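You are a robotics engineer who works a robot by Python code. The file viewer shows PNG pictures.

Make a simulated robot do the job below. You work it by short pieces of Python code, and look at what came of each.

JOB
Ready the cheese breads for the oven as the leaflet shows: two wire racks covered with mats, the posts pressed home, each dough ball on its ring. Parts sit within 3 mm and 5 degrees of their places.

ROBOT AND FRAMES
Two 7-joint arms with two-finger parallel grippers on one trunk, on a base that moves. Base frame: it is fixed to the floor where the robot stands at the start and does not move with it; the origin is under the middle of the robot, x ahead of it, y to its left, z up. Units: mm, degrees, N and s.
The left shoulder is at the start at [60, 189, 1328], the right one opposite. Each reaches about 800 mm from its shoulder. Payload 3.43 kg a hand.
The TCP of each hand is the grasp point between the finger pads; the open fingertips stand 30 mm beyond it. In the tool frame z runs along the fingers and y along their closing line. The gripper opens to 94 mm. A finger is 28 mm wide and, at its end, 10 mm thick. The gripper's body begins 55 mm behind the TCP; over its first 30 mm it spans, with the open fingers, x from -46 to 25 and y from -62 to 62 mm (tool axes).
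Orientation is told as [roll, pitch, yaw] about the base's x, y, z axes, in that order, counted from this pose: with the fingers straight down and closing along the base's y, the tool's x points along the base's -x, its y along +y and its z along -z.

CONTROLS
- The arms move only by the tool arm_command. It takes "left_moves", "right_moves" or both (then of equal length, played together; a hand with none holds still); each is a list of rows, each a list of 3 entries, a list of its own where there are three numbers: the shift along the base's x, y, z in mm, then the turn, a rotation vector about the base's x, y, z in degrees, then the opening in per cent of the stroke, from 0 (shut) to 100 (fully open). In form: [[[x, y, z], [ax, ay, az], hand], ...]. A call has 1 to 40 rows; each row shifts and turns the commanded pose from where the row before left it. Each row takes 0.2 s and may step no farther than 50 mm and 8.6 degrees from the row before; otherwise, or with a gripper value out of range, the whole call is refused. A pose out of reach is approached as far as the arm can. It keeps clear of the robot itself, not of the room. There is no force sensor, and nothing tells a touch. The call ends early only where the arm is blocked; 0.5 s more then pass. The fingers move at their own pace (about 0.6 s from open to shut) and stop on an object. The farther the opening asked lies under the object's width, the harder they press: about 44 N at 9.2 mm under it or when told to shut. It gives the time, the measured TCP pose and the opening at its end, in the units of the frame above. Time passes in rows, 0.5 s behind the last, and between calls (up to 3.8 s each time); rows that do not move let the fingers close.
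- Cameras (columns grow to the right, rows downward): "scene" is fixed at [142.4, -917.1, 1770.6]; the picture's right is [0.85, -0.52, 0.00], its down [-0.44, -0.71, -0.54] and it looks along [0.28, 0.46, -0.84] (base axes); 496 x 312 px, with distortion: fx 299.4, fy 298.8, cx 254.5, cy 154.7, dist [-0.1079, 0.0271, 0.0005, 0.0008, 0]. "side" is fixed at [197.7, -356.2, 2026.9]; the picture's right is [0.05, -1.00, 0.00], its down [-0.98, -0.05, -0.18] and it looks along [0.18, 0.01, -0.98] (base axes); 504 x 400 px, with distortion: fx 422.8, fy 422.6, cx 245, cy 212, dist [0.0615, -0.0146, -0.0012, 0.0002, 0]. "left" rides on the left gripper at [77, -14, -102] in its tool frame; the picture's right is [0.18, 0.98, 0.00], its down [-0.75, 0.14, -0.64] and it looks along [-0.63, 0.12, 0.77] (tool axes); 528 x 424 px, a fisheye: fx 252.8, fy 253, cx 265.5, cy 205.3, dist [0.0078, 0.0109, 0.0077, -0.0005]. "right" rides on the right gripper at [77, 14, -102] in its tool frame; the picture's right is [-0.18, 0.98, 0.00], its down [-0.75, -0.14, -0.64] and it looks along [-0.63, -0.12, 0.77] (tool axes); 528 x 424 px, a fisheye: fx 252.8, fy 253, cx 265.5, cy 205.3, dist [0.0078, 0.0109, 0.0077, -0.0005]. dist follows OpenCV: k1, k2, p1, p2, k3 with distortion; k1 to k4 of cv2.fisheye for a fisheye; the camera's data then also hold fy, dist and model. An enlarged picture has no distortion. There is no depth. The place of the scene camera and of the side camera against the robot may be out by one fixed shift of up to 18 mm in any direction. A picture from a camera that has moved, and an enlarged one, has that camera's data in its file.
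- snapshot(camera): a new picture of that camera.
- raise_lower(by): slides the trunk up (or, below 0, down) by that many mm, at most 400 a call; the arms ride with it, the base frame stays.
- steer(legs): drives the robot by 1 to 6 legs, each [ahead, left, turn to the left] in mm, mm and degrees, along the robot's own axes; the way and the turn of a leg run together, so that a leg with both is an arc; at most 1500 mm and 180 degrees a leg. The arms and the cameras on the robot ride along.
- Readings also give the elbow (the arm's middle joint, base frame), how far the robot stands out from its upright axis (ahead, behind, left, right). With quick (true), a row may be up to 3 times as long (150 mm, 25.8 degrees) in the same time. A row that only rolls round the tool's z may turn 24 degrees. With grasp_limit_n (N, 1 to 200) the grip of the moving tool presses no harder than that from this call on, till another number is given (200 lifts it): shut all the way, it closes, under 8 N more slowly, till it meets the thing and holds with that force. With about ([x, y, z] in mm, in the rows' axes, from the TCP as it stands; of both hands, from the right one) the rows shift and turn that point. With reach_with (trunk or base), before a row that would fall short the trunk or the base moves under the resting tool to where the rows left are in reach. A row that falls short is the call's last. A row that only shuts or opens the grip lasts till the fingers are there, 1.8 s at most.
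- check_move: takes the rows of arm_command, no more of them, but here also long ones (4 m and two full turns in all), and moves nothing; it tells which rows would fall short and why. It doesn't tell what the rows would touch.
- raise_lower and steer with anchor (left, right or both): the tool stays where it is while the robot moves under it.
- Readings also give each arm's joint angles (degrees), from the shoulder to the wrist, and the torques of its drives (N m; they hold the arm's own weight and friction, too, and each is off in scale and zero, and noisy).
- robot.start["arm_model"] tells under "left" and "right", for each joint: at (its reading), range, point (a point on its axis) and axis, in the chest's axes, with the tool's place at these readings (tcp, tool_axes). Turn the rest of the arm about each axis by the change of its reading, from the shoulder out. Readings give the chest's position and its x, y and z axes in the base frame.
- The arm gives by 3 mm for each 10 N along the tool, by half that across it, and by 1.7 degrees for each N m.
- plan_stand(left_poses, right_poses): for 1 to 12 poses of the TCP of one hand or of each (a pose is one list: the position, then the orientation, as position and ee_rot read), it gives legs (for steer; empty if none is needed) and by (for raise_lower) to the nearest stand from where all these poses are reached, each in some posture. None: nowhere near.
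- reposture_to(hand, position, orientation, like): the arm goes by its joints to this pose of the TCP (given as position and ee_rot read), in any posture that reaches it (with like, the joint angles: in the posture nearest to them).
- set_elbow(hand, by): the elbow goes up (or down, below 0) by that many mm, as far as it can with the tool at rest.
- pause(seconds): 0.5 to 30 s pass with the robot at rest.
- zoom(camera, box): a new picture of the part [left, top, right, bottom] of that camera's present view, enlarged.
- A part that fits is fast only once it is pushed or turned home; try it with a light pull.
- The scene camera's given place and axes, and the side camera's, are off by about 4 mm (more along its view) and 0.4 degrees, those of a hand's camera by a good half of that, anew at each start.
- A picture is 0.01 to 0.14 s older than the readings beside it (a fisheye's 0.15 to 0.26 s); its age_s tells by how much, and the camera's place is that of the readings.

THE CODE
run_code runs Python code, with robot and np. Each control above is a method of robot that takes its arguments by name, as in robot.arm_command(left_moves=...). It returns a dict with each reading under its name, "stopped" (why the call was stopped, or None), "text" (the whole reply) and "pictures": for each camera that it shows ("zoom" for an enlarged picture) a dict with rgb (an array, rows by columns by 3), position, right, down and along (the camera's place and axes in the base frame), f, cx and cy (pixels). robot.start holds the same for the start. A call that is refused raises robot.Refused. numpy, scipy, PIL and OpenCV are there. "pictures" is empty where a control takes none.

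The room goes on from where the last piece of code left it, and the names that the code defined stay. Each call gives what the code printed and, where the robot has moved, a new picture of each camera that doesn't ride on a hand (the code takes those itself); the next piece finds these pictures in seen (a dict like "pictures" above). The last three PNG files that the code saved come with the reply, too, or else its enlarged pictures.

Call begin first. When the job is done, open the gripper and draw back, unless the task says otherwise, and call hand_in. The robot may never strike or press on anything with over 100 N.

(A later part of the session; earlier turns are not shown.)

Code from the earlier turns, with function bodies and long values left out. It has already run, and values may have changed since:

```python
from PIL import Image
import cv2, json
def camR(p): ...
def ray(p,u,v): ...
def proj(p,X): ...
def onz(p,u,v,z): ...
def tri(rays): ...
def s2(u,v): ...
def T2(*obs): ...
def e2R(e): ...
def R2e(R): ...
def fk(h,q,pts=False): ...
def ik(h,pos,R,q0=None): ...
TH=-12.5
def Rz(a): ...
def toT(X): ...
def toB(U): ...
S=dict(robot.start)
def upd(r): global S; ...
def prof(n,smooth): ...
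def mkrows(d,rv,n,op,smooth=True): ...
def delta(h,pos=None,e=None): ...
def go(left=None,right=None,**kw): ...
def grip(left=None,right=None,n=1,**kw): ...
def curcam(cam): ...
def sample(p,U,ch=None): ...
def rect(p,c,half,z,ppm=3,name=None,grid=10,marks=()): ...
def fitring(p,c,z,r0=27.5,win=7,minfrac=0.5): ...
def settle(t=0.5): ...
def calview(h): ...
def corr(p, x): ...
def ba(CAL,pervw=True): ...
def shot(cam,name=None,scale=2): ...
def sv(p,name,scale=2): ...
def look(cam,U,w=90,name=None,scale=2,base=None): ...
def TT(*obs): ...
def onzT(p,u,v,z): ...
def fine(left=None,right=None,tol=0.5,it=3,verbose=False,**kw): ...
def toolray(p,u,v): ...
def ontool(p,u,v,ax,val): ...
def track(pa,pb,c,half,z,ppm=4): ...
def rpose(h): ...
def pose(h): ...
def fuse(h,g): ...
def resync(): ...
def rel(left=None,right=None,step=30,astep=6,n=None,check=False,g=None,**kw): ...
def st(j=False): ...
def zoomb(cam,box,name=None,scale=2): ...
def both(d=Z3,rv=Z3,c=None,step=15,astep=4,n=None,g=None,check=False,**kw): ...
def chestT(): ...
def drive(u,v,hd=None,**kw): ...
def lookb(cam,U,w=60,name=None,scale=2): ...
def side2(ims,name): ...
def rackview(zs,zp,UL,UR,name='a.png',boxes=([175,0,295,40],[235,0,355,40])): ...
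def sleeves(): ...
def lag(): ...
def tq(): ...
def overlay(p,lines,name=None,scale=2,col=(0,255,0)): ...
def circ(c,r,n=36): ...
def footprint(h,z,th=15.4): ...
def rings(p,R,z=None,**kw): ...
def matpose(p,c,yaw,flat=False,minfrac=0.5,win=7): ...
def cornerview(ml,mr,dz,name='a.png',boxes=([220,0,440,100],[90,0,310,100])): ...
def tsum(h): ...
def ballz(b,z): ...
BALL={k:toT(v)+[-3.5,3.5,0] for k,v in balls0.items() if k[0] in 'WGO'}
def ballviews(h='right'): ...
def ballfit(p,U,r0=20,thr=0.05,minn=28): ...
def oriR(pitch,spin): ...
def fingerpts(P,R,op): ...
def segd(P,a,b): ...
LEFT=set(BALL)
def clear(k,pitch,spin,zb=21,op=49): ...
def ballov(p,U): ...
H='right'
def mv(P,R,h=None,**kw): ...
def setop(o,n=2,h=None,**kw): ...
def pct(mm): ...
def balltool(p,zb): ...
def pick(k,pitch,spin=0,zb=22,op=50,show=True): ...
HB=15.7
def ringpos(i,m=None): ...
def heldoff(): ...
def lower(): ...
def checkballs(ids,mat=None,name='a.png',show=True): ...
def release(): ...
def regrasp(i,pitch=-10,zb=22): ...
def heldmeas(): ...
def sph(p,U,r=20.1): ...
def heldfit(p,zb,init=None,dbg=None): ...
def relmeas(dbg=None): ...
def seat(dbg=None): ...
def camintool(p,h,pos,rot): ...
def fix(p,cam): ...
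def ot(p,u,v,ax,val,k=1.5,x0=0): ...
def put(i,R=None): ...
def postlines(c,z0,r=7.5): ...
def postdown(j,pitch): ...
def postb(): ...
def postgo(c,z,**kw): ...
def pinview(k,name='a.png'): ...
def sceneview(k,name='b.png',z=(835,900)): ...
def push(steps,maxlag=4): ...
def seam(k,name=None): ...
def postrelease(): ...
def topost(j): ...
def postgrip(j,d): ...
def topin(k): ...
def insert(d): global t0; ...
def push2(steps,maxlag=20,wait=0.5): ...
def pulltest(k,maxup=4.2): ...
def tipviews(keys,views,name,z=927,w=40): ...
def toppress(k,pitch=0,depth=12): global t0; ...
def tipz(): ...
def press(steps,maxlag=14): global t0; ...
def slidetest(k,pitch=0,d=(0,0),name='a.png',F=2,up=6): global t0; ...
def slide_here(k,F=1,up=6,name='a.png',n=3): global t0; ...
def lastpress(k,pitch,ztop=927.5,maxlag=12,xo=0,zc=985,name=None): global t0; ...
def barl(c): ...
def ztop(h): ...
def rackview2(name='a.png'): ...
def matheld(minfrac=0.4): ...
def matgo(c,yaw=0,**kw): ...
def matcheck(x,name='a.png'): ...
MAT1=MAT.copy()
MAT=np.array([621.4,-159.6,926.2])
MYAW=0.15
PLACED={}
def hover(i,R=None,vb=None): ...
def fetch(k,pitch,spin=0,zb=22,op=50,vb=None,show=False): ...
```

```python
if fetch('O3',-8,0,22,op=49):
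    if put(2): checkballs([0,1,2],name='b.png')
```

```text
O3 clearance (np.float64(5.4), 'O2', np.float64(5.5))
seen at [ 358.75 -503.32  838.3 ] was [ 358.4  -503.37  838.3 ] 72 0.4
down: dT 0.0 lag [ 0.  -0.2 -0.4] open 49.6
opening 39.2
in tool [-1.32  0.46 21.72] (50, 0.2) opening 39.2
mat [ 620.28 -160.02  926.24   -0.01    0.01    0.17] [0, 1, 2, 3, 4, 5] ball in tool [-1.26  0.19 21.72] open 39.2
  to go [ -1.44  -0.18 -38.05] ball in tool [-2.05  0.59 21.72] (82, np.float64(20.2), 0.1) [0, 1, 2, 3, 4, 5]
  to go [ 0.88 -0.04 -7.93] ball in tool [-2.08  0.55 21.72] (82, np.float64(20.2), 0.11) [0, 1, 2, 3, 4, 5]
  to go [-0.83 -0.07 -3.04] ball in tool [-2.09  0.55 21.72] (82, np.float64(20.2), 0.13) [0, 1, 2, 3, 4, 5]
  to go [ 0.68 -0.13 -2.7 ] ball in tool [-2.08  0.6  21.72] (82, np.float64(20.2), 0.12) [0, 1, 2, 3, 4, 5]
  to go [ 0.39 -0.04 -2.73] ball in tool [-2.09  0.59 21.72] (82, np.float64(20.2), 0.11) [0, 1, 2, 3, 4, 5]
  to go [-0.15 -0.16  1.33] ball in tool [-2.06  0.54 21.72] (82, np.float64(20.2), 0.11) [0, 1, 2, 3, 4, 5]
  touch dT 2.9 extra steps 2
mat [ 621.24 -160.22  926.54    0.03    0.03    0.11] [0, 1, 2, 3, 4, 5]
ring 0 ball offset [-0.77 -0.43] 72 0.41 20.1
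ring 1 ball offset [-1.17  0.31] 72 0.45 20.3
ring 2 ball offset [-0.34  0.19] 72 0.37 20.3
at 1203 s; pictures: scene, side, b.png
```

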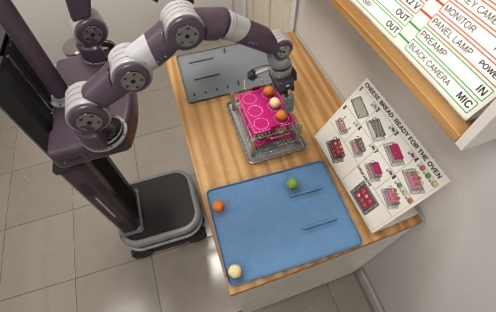

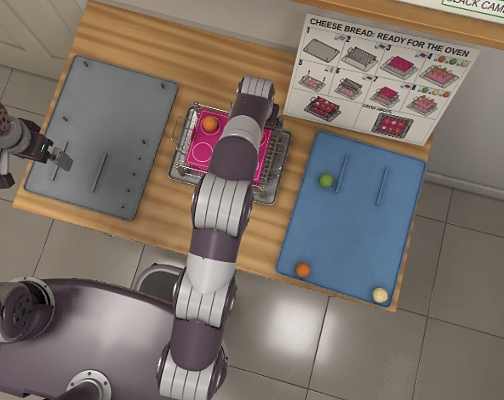

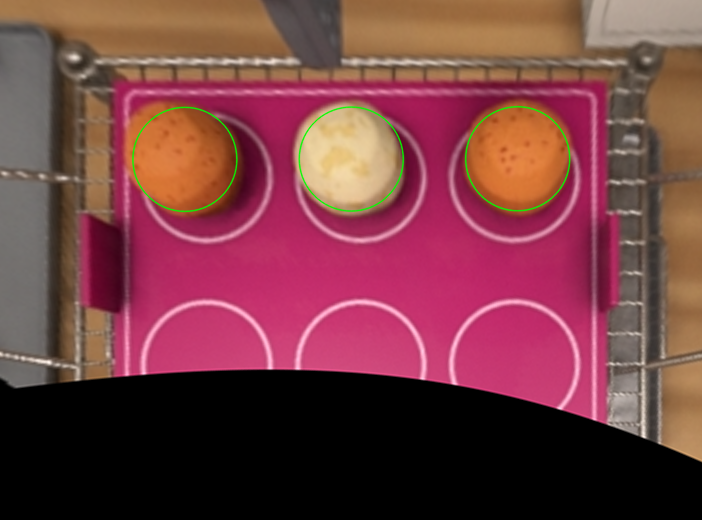

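```python
if fetch('G1',-3,0,24,op=48):
    if put(4): checkballs([0,1,2,4],name='b.png')
```

```text
G1 clearance (np.float64(8.6), 'wall0', np.float64(1.6))
seen at [ 618.98 -445.78  838.3 ] was [ 618.66 -444.93  838.3 ] 72 0.44
down: dT 0.2 lag [-0.6  0.1 -0. ] open 48.9
opening 39.8
in tool [-1.45  0.4  24.01] (53, 0.4) opening 39.8
mat [ 620.94 -160.05  926.21    0.28    0.      0.26] [3, 4, 5] ball in tool [-1.6   0.17 24.01] open 39.8
  to go [ -1.86   0.3  -38.46] ball in tool [-2.13  0.53 24.01] (82, np.float64(20.2), 0.2) [0, 3, 4, 5]
  to go [-0.21  0.62 -7.95] ball in tool [-2.21  0.58 24.01] (82, np.float64(20.3), 0.2) [0, 1, 3, 4, 5]
  to go [ 0.17 -0.48 -2.8 ] ball in tool [-2.18  0.55 24.01] (82, np.float64(20.3), 0.21) [1, 3, 4, 5]
  to go [ 0.67 -0.89  0.97] ball in tool [-2.15  0.54 24.01] (82, np.float64(20.2), 0.2) [0, 1, 3, 4, 5]
  touch dT 1.4 extra steps 2
mat [ 620.57 -160.4   925.53   -0.01    0.02    0.09] [0, 1, 2, 3, 4, 5]
ring 0 ball offset [-1.08 -0.7 ] 36 0.33 19.5
ring 1 ball offset [-1.37  0.48] 62 0.45 20.3
ring 2 ball offset [-0.22  0.38] 61 0.37 20.1
ring 4 ball offset [-1.02  0.84] 72 0.42 20.6
at 1238 s; pictures: scene, side, b.png
```

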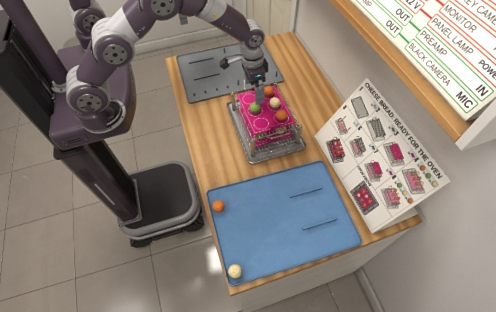

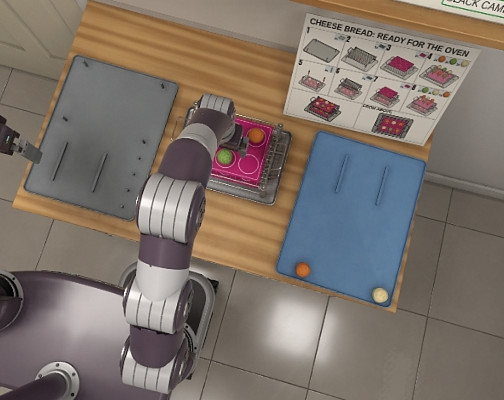

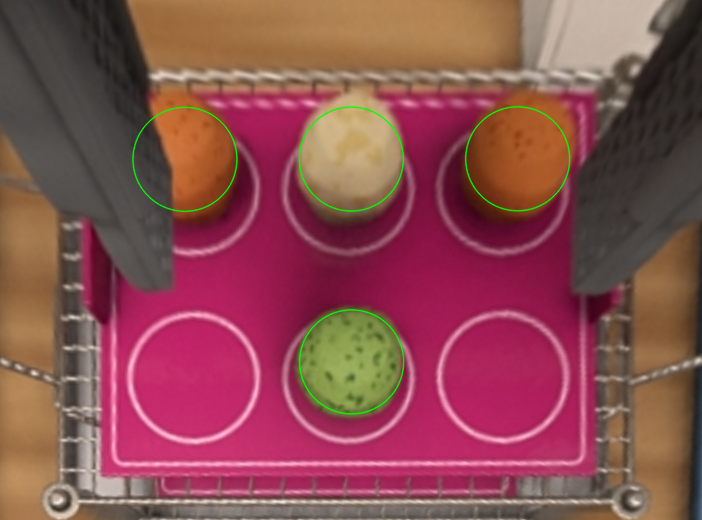

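```python
if fetch('W4',0,0,24,op=48):
    if put(3): checkballs([0,1,3,4],name='b.png')
```

```text
W4 clearance (np.float64(9.3), 'wall2', np.float64(2.3))
seen at [ 343.82 -661.02  838.3 ] was [ 342.97 -659.33  838.3 ] 72 0.31
down: dT 0.8 lag [ 1.5 -1.2 -0.2] open 48.8
opening 39.6
in tool [-0.58  0.51 23.93] (52, 0.42) opening 39.6
mat [ 620.84 -159.24  926.35   -0.07    0.04    0.06] [3, 5] ball in tool [-0.46  0.08 23.93] open 39.6
  to go [ -1.65   1.4  -36.71] ball in tool [-1.3   0.6  23.93] (71, np.float64(20.2), 0.2) [2, 3, 4, 5]
  to go [-0.25 -0.69 -8.25] ball in tool [-1.41  0.66 23.93] (82, np.float64(20.3), 0.2) [0, 2, 3, 4, 5]
  to go [ 0.61 -0.08 -2.24] ball in tool [-1.4   0.63 23.93] (82, np.float64(20.3), 0.2) [0, 2, 3, 4, 5]
  to go [ 0.21 -0.1  -2.22] ball in tool [-1.4   0.63 23.93] (82, np.float64(20.3), 0.19) [0, 2, 3, 4, 5]
  to go [-0.05  0.29  1.2 ] ball in tool [-1.39  0.6  23.93] (82, np.float64(20.2), 0.2) [0, 2, 3, 4, 5]
  touch dT 1.7 extra steps 2
mat [ 620.3  -159.34  925.63    0.08   -0.05    0.15] [0, 1, 3, 4, 5]
ring 0 ball offset [-0.86 -0.18] 66 0.38 20.0
ring 1 ball offset [-1.42  0.44] 65 0.47 20.3
ring 3 ball offset [-1.07 -0.42] 72 0.36 20.5
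ring 4 ball offset [-1.29  0.75] 72 0.38 20.5
at 1279 s; pictures: scene, side, b.png
```

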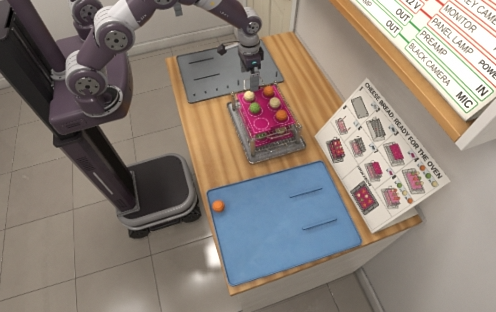

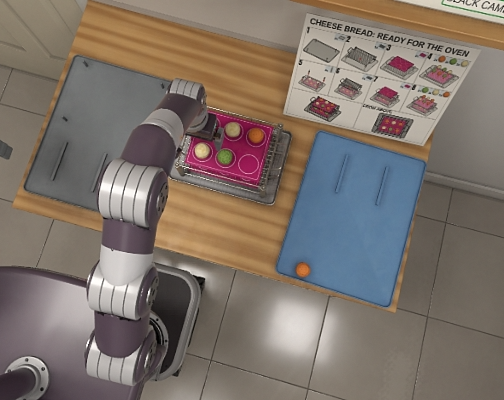

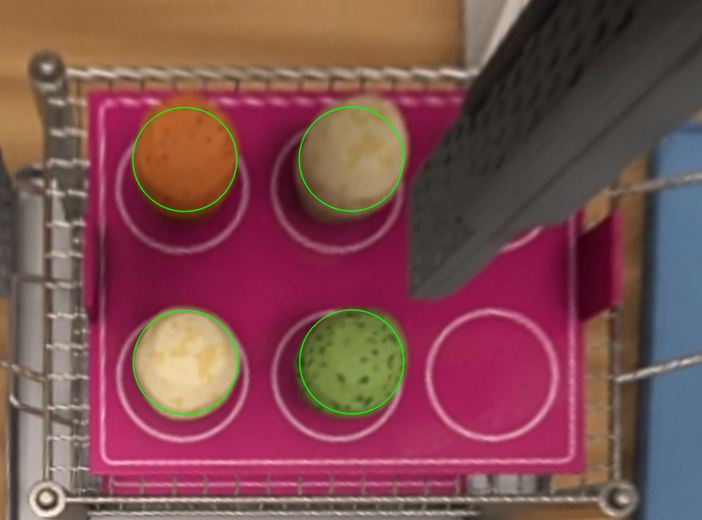

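```python
if fetch('O2',-3,0,22,op=49):
    if put(5): checkballs([1,2,4,5],name='b.png')
```

```text
O2 clearance (np.float64(6.6), 'wall3', np.float64(11.1))
seen at [ 354.58 -442.47  838.3 ] was [ 353.88 -442.46  838.3 ] 72 0.43
down: dT -0.6 lag [-0.   0.6 -0.2] open 51.6
opening 39.1
in tool [ 0.23  0.74 22.08] (53, 0.32) opening 39.1
mat [ 621.2  -160.06  926.28    0.14   -0.02    0.12] [0, 3, 4, 5] ball in tool [ 0.29  0.6  22.08] open 39.1
  to go [ -1.03  -1.14 -37.75] ball in tool [-0.53  0.93 22.08] (78, np.float64(19.9), 0.28) [0, 3, 4, 5]
  to go [-0.49  0.85 -7.86] ball in tool [-0.63  0.92 22.08] (82, np.float64(20.0), 0.21) [0, 2, 3, 4, 5]
  to go [-0.14 -0.33 -1.78] ball in tool [-0.64  0.94 22.08] (82, np.float64(20.0), 0.2) [0, 2, 3, 4, 5]
  to go [-0.17 -0.76 -0.27] ball in tool [-0.65  0.95 22.08] (82, np.float64(20.0), 0.2) [0, 2, 3, 4, 5]
  touch dT 3.2 extra steps 0
mat [ 621.42 -159.56  925.97    0.11   -0.11    0.04] [0, 1, 2, 3, 4, 5]
ring 1 ball offset [-1.41 -0.8 ] 35 0.41 19.3
ring 2 ball offset [-0.31  0.24] 61 0.38 20.1
ring 4 ball offset [-1.16  0.64] 72 0.43 20.5
ring 5 ball offset [0.27 0.2 ] 72 0.42 20.2
at 1316 s; pictures: scene, side, b.png
```

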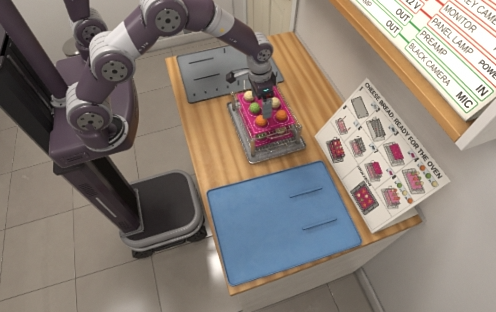

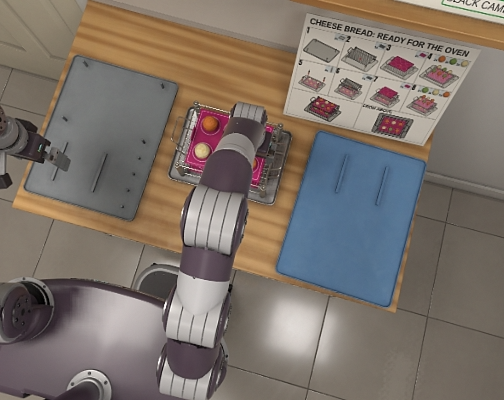

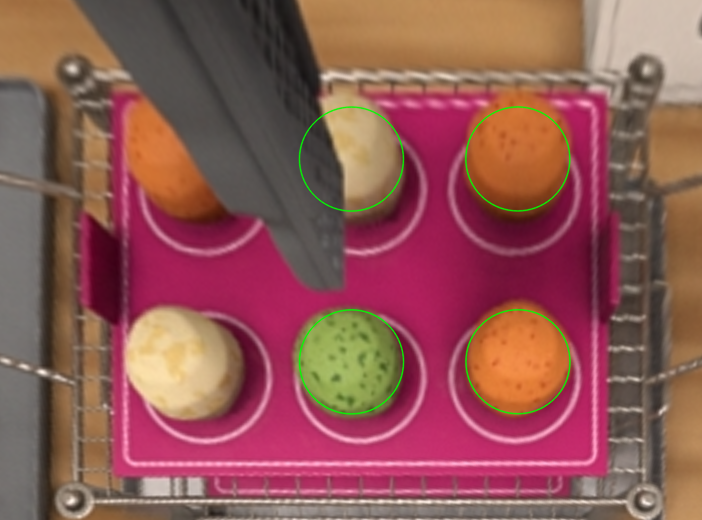

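```python
P=pose(H)[0]
mv([P[0],P[1],1110],None,step=20)
mv([660,-165,1110],oriR(-5,0))
r=checkballs(range(6),name='b.png')
print(HB)
```

```text
right reading differs from the plan by [-49.94 -35.51  -1.9 ]
mat [ 620.28 -160.5   926.11   -0.01   -0.08    0.1 ] [0, 1, 2, 3, 4, 5]
ring 0 ball offset [-0.7 -0.2] 64 0.34 20.1
ring 1 ball offset [-1.16  0.46] 72 0.52 20.4
ring 2 ball offset [-0.34  0.27] 72 0.44 20.1
ring 3 ball offset [-1.14 -0.42] 72 0.42 20.5
ring 4 ball offset [-0.95  0.65] 72 0.36 20.6
ring 5 ball offset [0.42 0.26] 72 0.4 20.3
15.7
at 1319 s; pictures: scene, side, b.png
```

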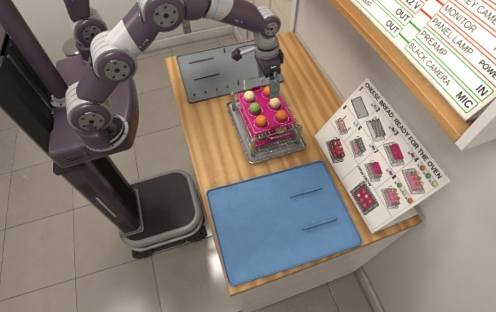

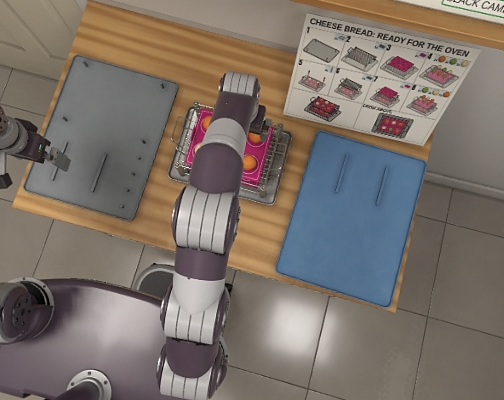

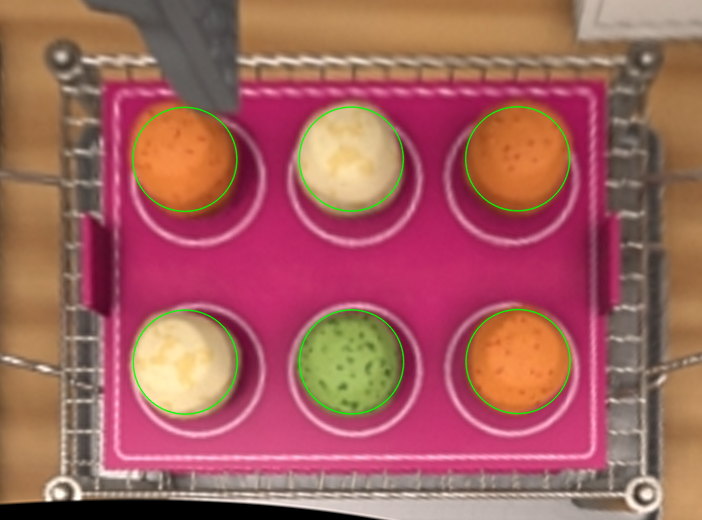

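```python
st(); print(S['stopped']); 
P,R=pose(H)
mv([470,-230,1120],oriR(-5,0))
st()
zoomb('side',[280,10,480,160],'a.png',scale=2)
zoomb('side',[160,90,305,215],'b.png',scale=2)
zoomb('scene',[215,80,325,170],'c.png',scale=2)
```

```text
left est [ 421.91  211.38 1120.89] [ 0.1  -0.17  0.61] read [ 423.1   211.28 1121.1 ] [ 0.1 -0.2  0.6] open 94.4 
right est [ 610.25 -200.3  1107.59] [ 0.13 -4.29 -0.1 ] read [ 610.16 -200.49 1108.1 ] [ 0.2 -4.4 -0.1] open 94.0 
t 1318.9 chest [  44.91  -53.34 1212.9 ]
None
left est [ 421.91  211.38 1120.89] [ 0.1  -0.17  0.61] read [ 423.1   210.36 1121.2 ] [ 0.1 -0.2  0.6] open 94.4 
right est [ 469.63 -230.81 1120.75] [ 0.   -5.1   0.15] read [ 469.26 -231.62 1121.5 ] [ 0.  -5.2  0.3] open 94.0 
t 1320.6 chest [  44.62  -53.41 1212.9 ]
at 1321 s; pictures: scene, side, a.png, b.png, c.png
```

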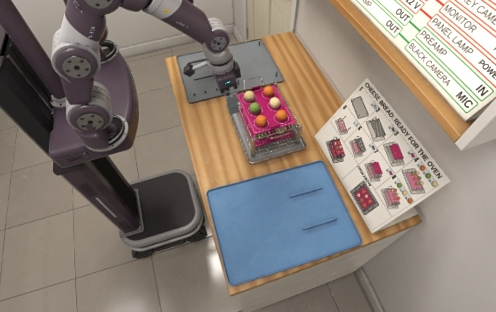

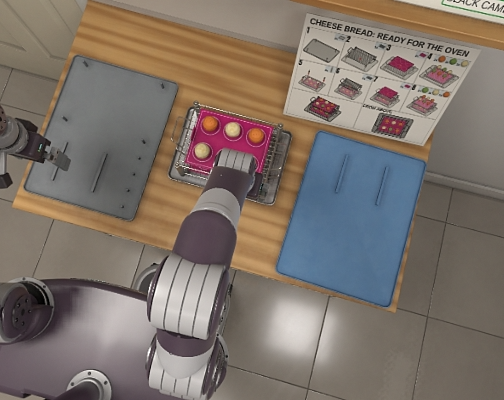

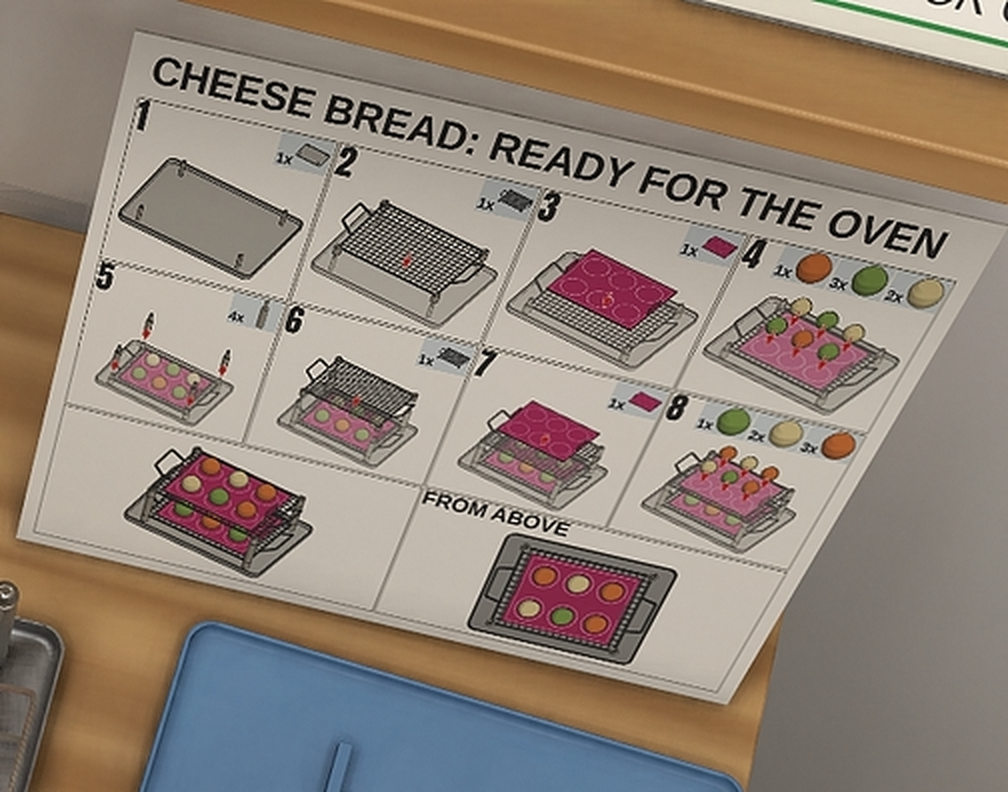

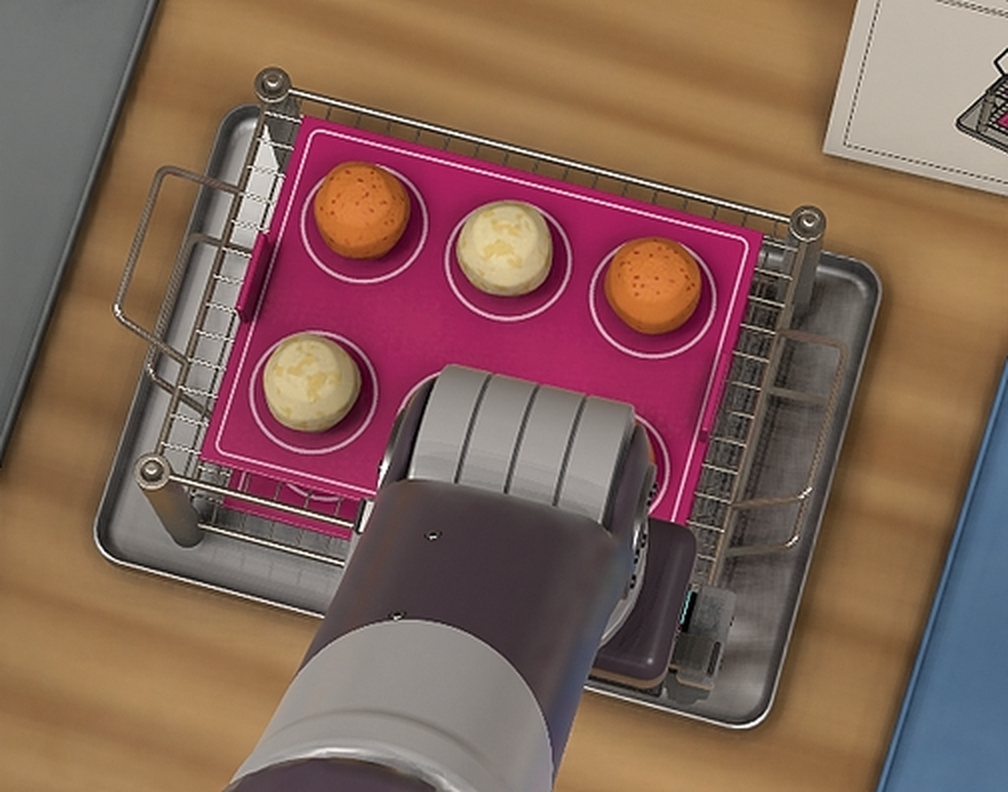

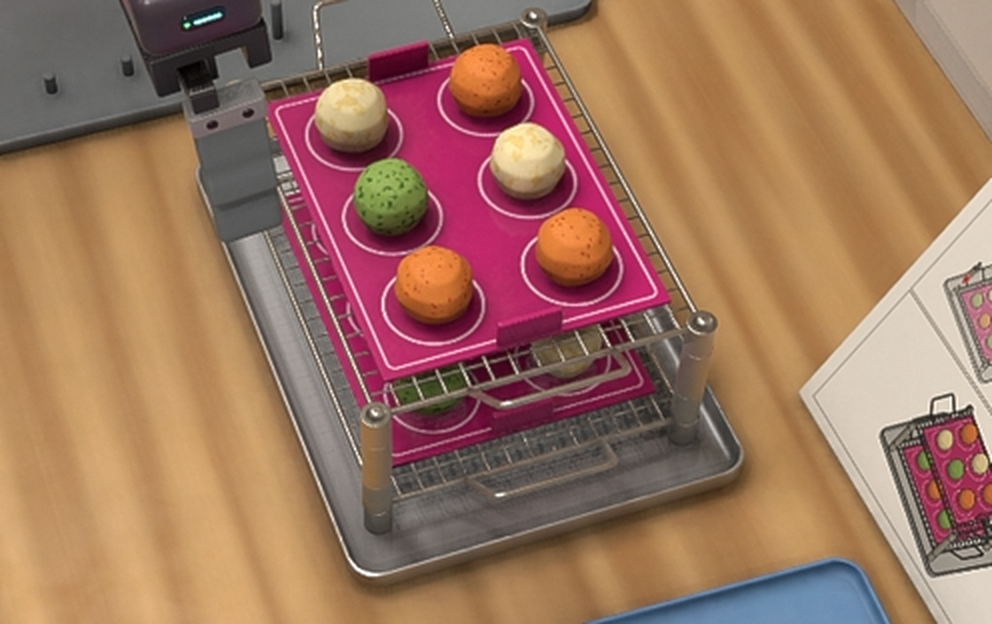

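```python
print(MAT1)
mv([425,-190,1060],oriR(-25,0),step=20)
st()
mv([425,-190,935],oriR(-25,0),step=12); settle(); st()
p=shot(H,'a.png')
z1=look(H,[621,-160,870],230,'b.png',scale=2)
```

```text
[ 621.3 -159.4  845.7]
left est [ 421.91  211.38 1120.89] [ 0.1  -0.17  0.61] read [ 422.98  210.44 1121.2 ] [ 0.1 -0.2  0.6] open 94.4 
right est [ 425.8  -190.14 1059.05] [  0.05 -25.05   0.05] read [ 426.6  -190.28 1058.1 ] [  0.1 -25.1   0.1] open 94.0 
t 1322.2 chest [  44.4   -53.35 1212.8 ]
left est [ 421.91  211.38 1120.89] [ 0.1  -0.17  0.61] read [ 422.4   208.88 1121.2 ] [ 0.1 -0.2  0.6] open 94.4 
right est [ 424.81 -189.38  935.75] [ -0. -25.  -0.] read [ 424.7  -188.65  936.7 ] [ -0. -25.  -0.] open 94.0 
t 1325.2 chest [  42.78  -53.   1213.6 ]
at 1325 s; pictures: scene, side, a.png, b.png
```

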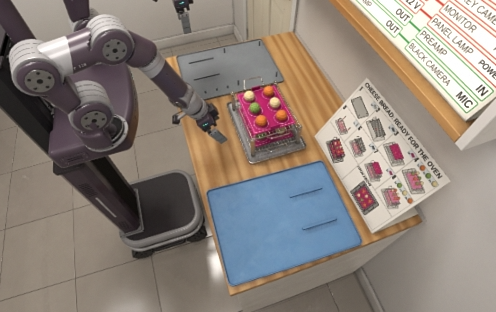

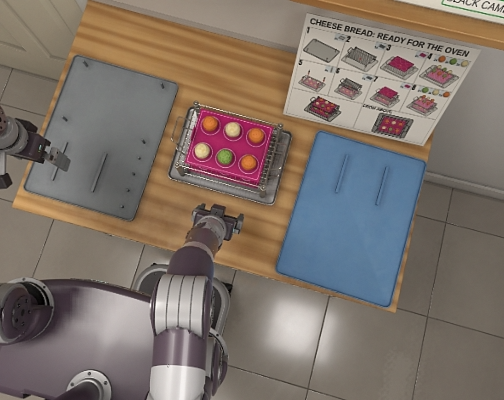

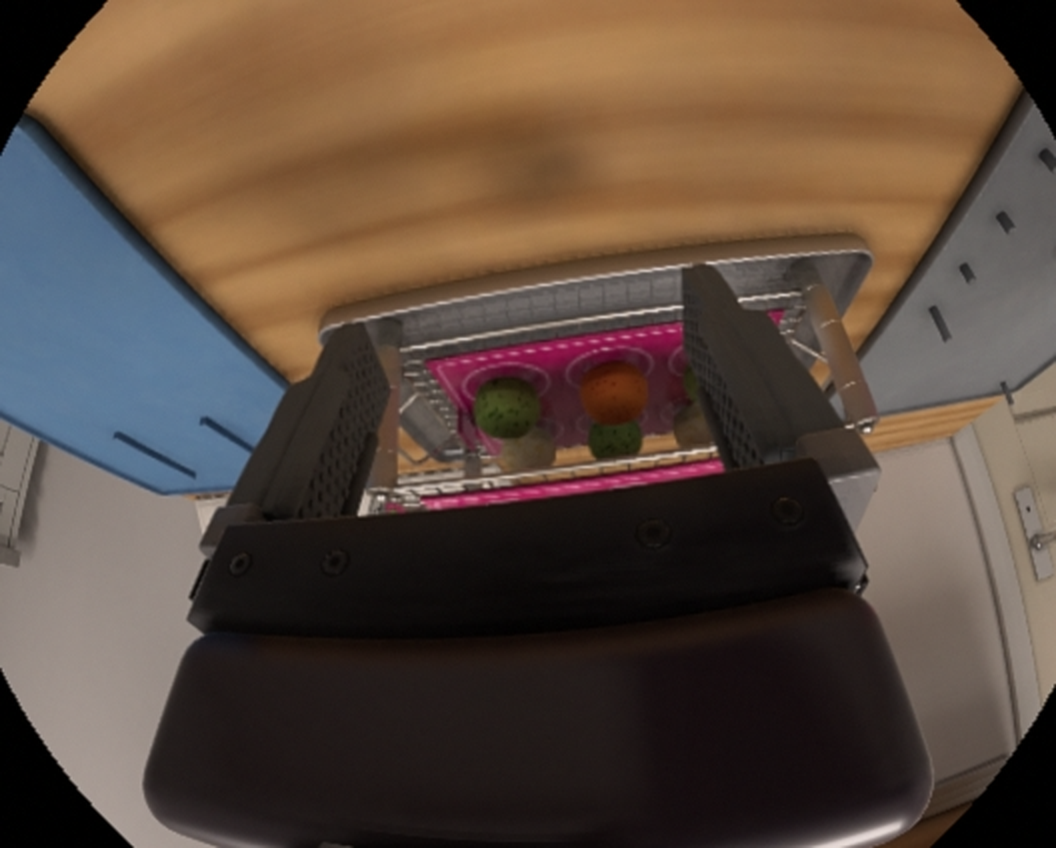

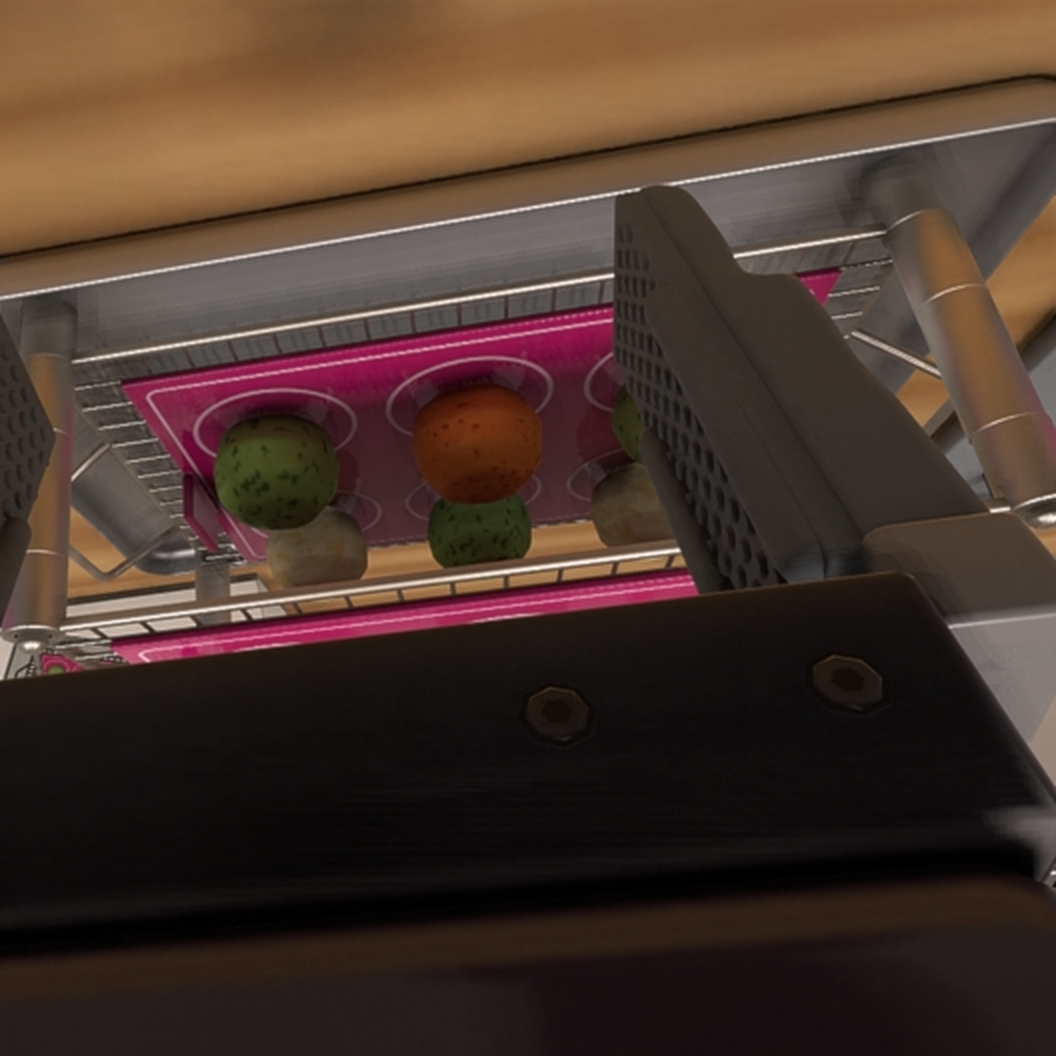

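```python
def lowview(name):
    z=look(H,[621,-160,865],190)
    im=cv2.resize(np.ascontiguousarray(z['rgb']),None,fx=2,fy=2,interpolation=cv2.INTER_CUBIC)
    m=np.r_[MAT1,0,0,MYAW]; a=np.radians(np.arange(0,360,12)); o=np.array(z['position'])
    for i in range(6):
        c=ringpos(i,m); W=c+26.3*np.c_[np.cos(a),np.sin(a),0*a]
        for q in proj(z,toB(W)): cv2.circle(im,(int(round(2*q[0]+.5)),int(round(2*q[1]+.5))),1,(0,255,255),-1)
        X=toB(c+[0,0,HB]); X=np.ravel(X); d=X-o; d/=np.linalg.norm(d); e1=np.cross(d,[0,0,1.]); e1/=np.linalg.norm(e1); e2=np.cross(d,e1)
        for q in proj(z,X+20*(np.cos(a)[:,None]*e1+np.sin(a)[:,None]*e2)): cv2.circle(im,(int(round(2*q[0]+.5)),int(round(2*q[1]+.5))),1,(255,255,0),-1)
    im=np.clip(255*(im/255.)**0.75,0,255).astype(np.uint8)[::-1,::-1]
    Image.fromarray(im[250:850]).save(name)
lowview('a.png')
mv([425,-140,940],oriR(-25,0),step=12); settle()
lowview('b.png')
```

```text
at 1327 s; pictures: scene, side, a.png, b.png
```

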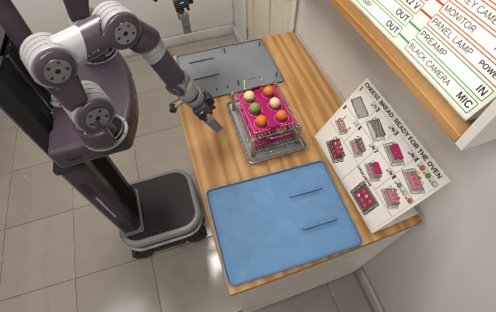

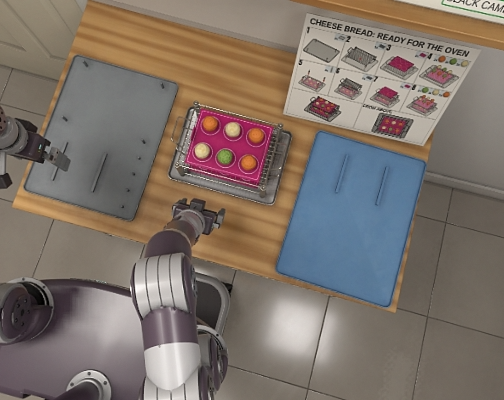

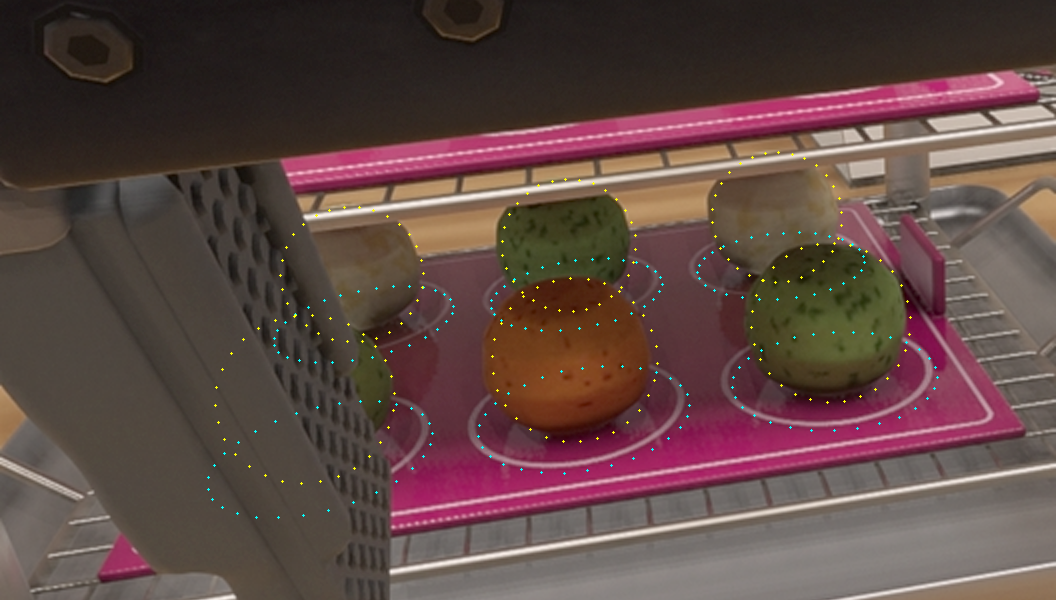

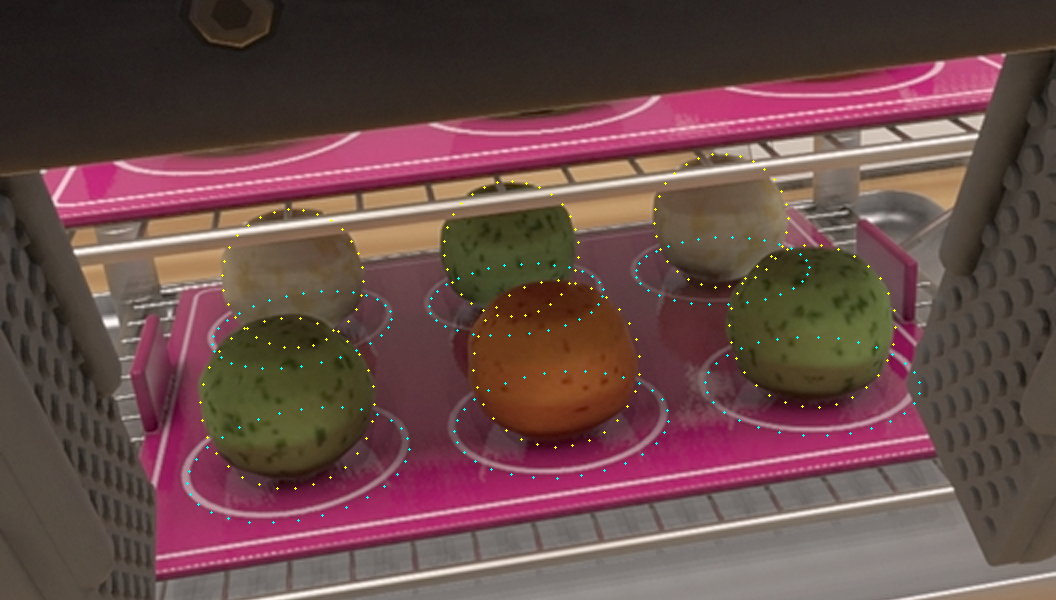

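```python
mv([425,-200,1060],oriR(-25,0),step=20)
mv([420,-290,1120],oriR(-5,0),step=25)
r=robot.steer(legs=[[-120,0,0]]); print(r['stopped'], r['left_opening'], r['right_opening'])
r=robot.pause(seconds=3)
_=robot.zoom(camera='side',box=[160,90,305,215]); Image.fromarray(_['pictures']['zoom']['rgb']).resize((1008,800),Image.BICUBIC).save('a.png')
_=robot.zoom(camera='scene',box=[215,80,325,170]); im=Image.fromarray(_['pictures']['zoom']['rgb']); im.resize((im.width*2,im.height*2),Image.BICUBIC).save('b.png')
Image.fromarray(np.hstack([robot.start['pictures']['side']['rgb'],robot.snapshot(camera='side')['pictures']['side']['rgb']])).save('c.png')
```

```text
None 94.4 94.0
at 1337 s; pictures: scene, side, a.png, b.png, c.png
```

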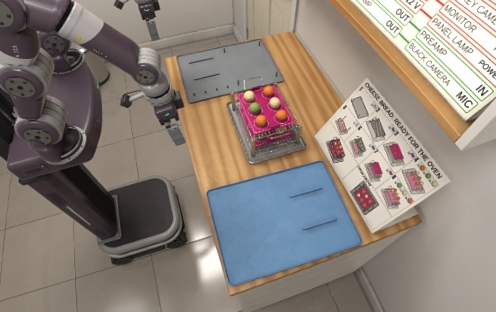

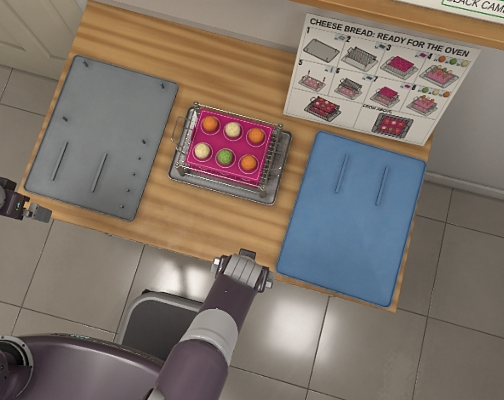

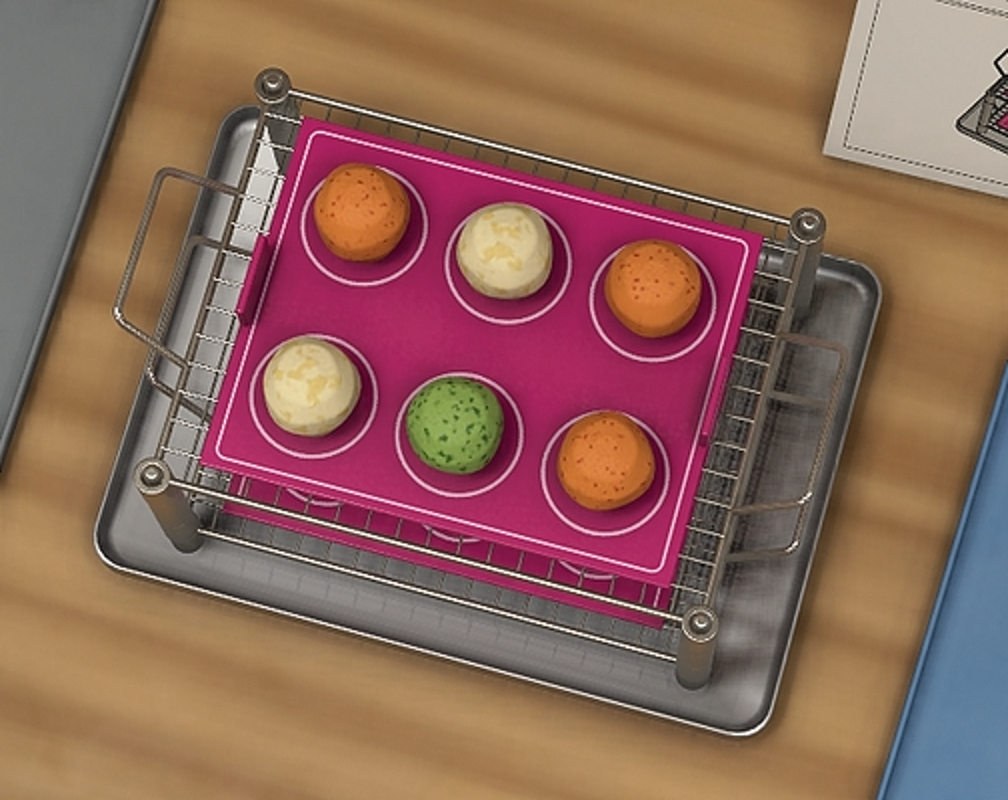

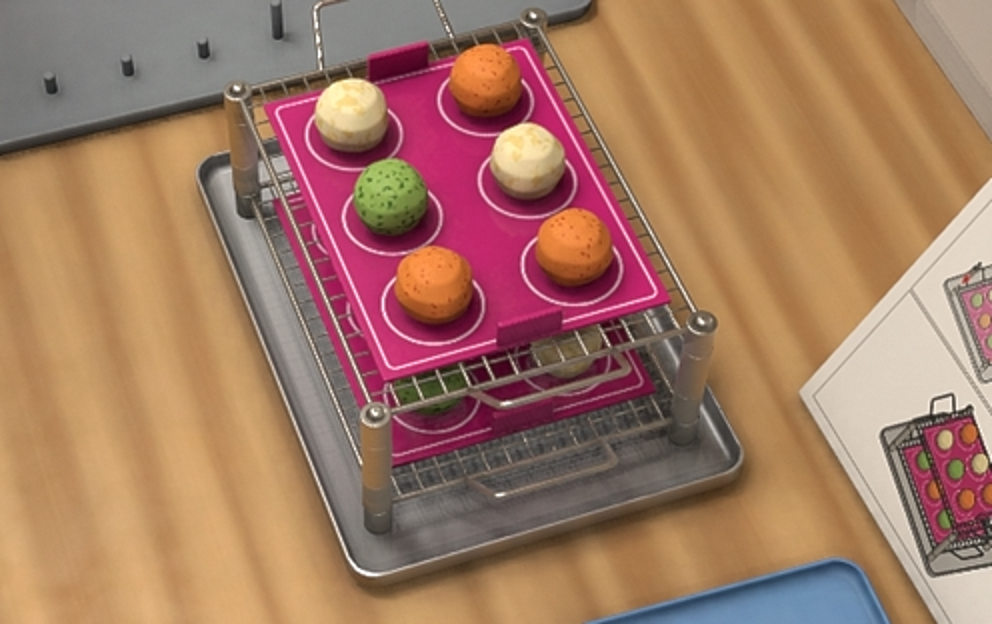

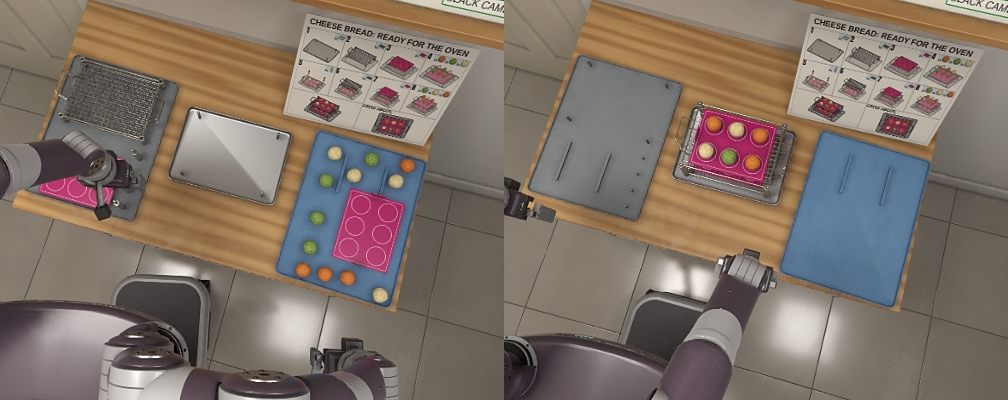

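Request:
hand_in()

```text
Handed in.
```

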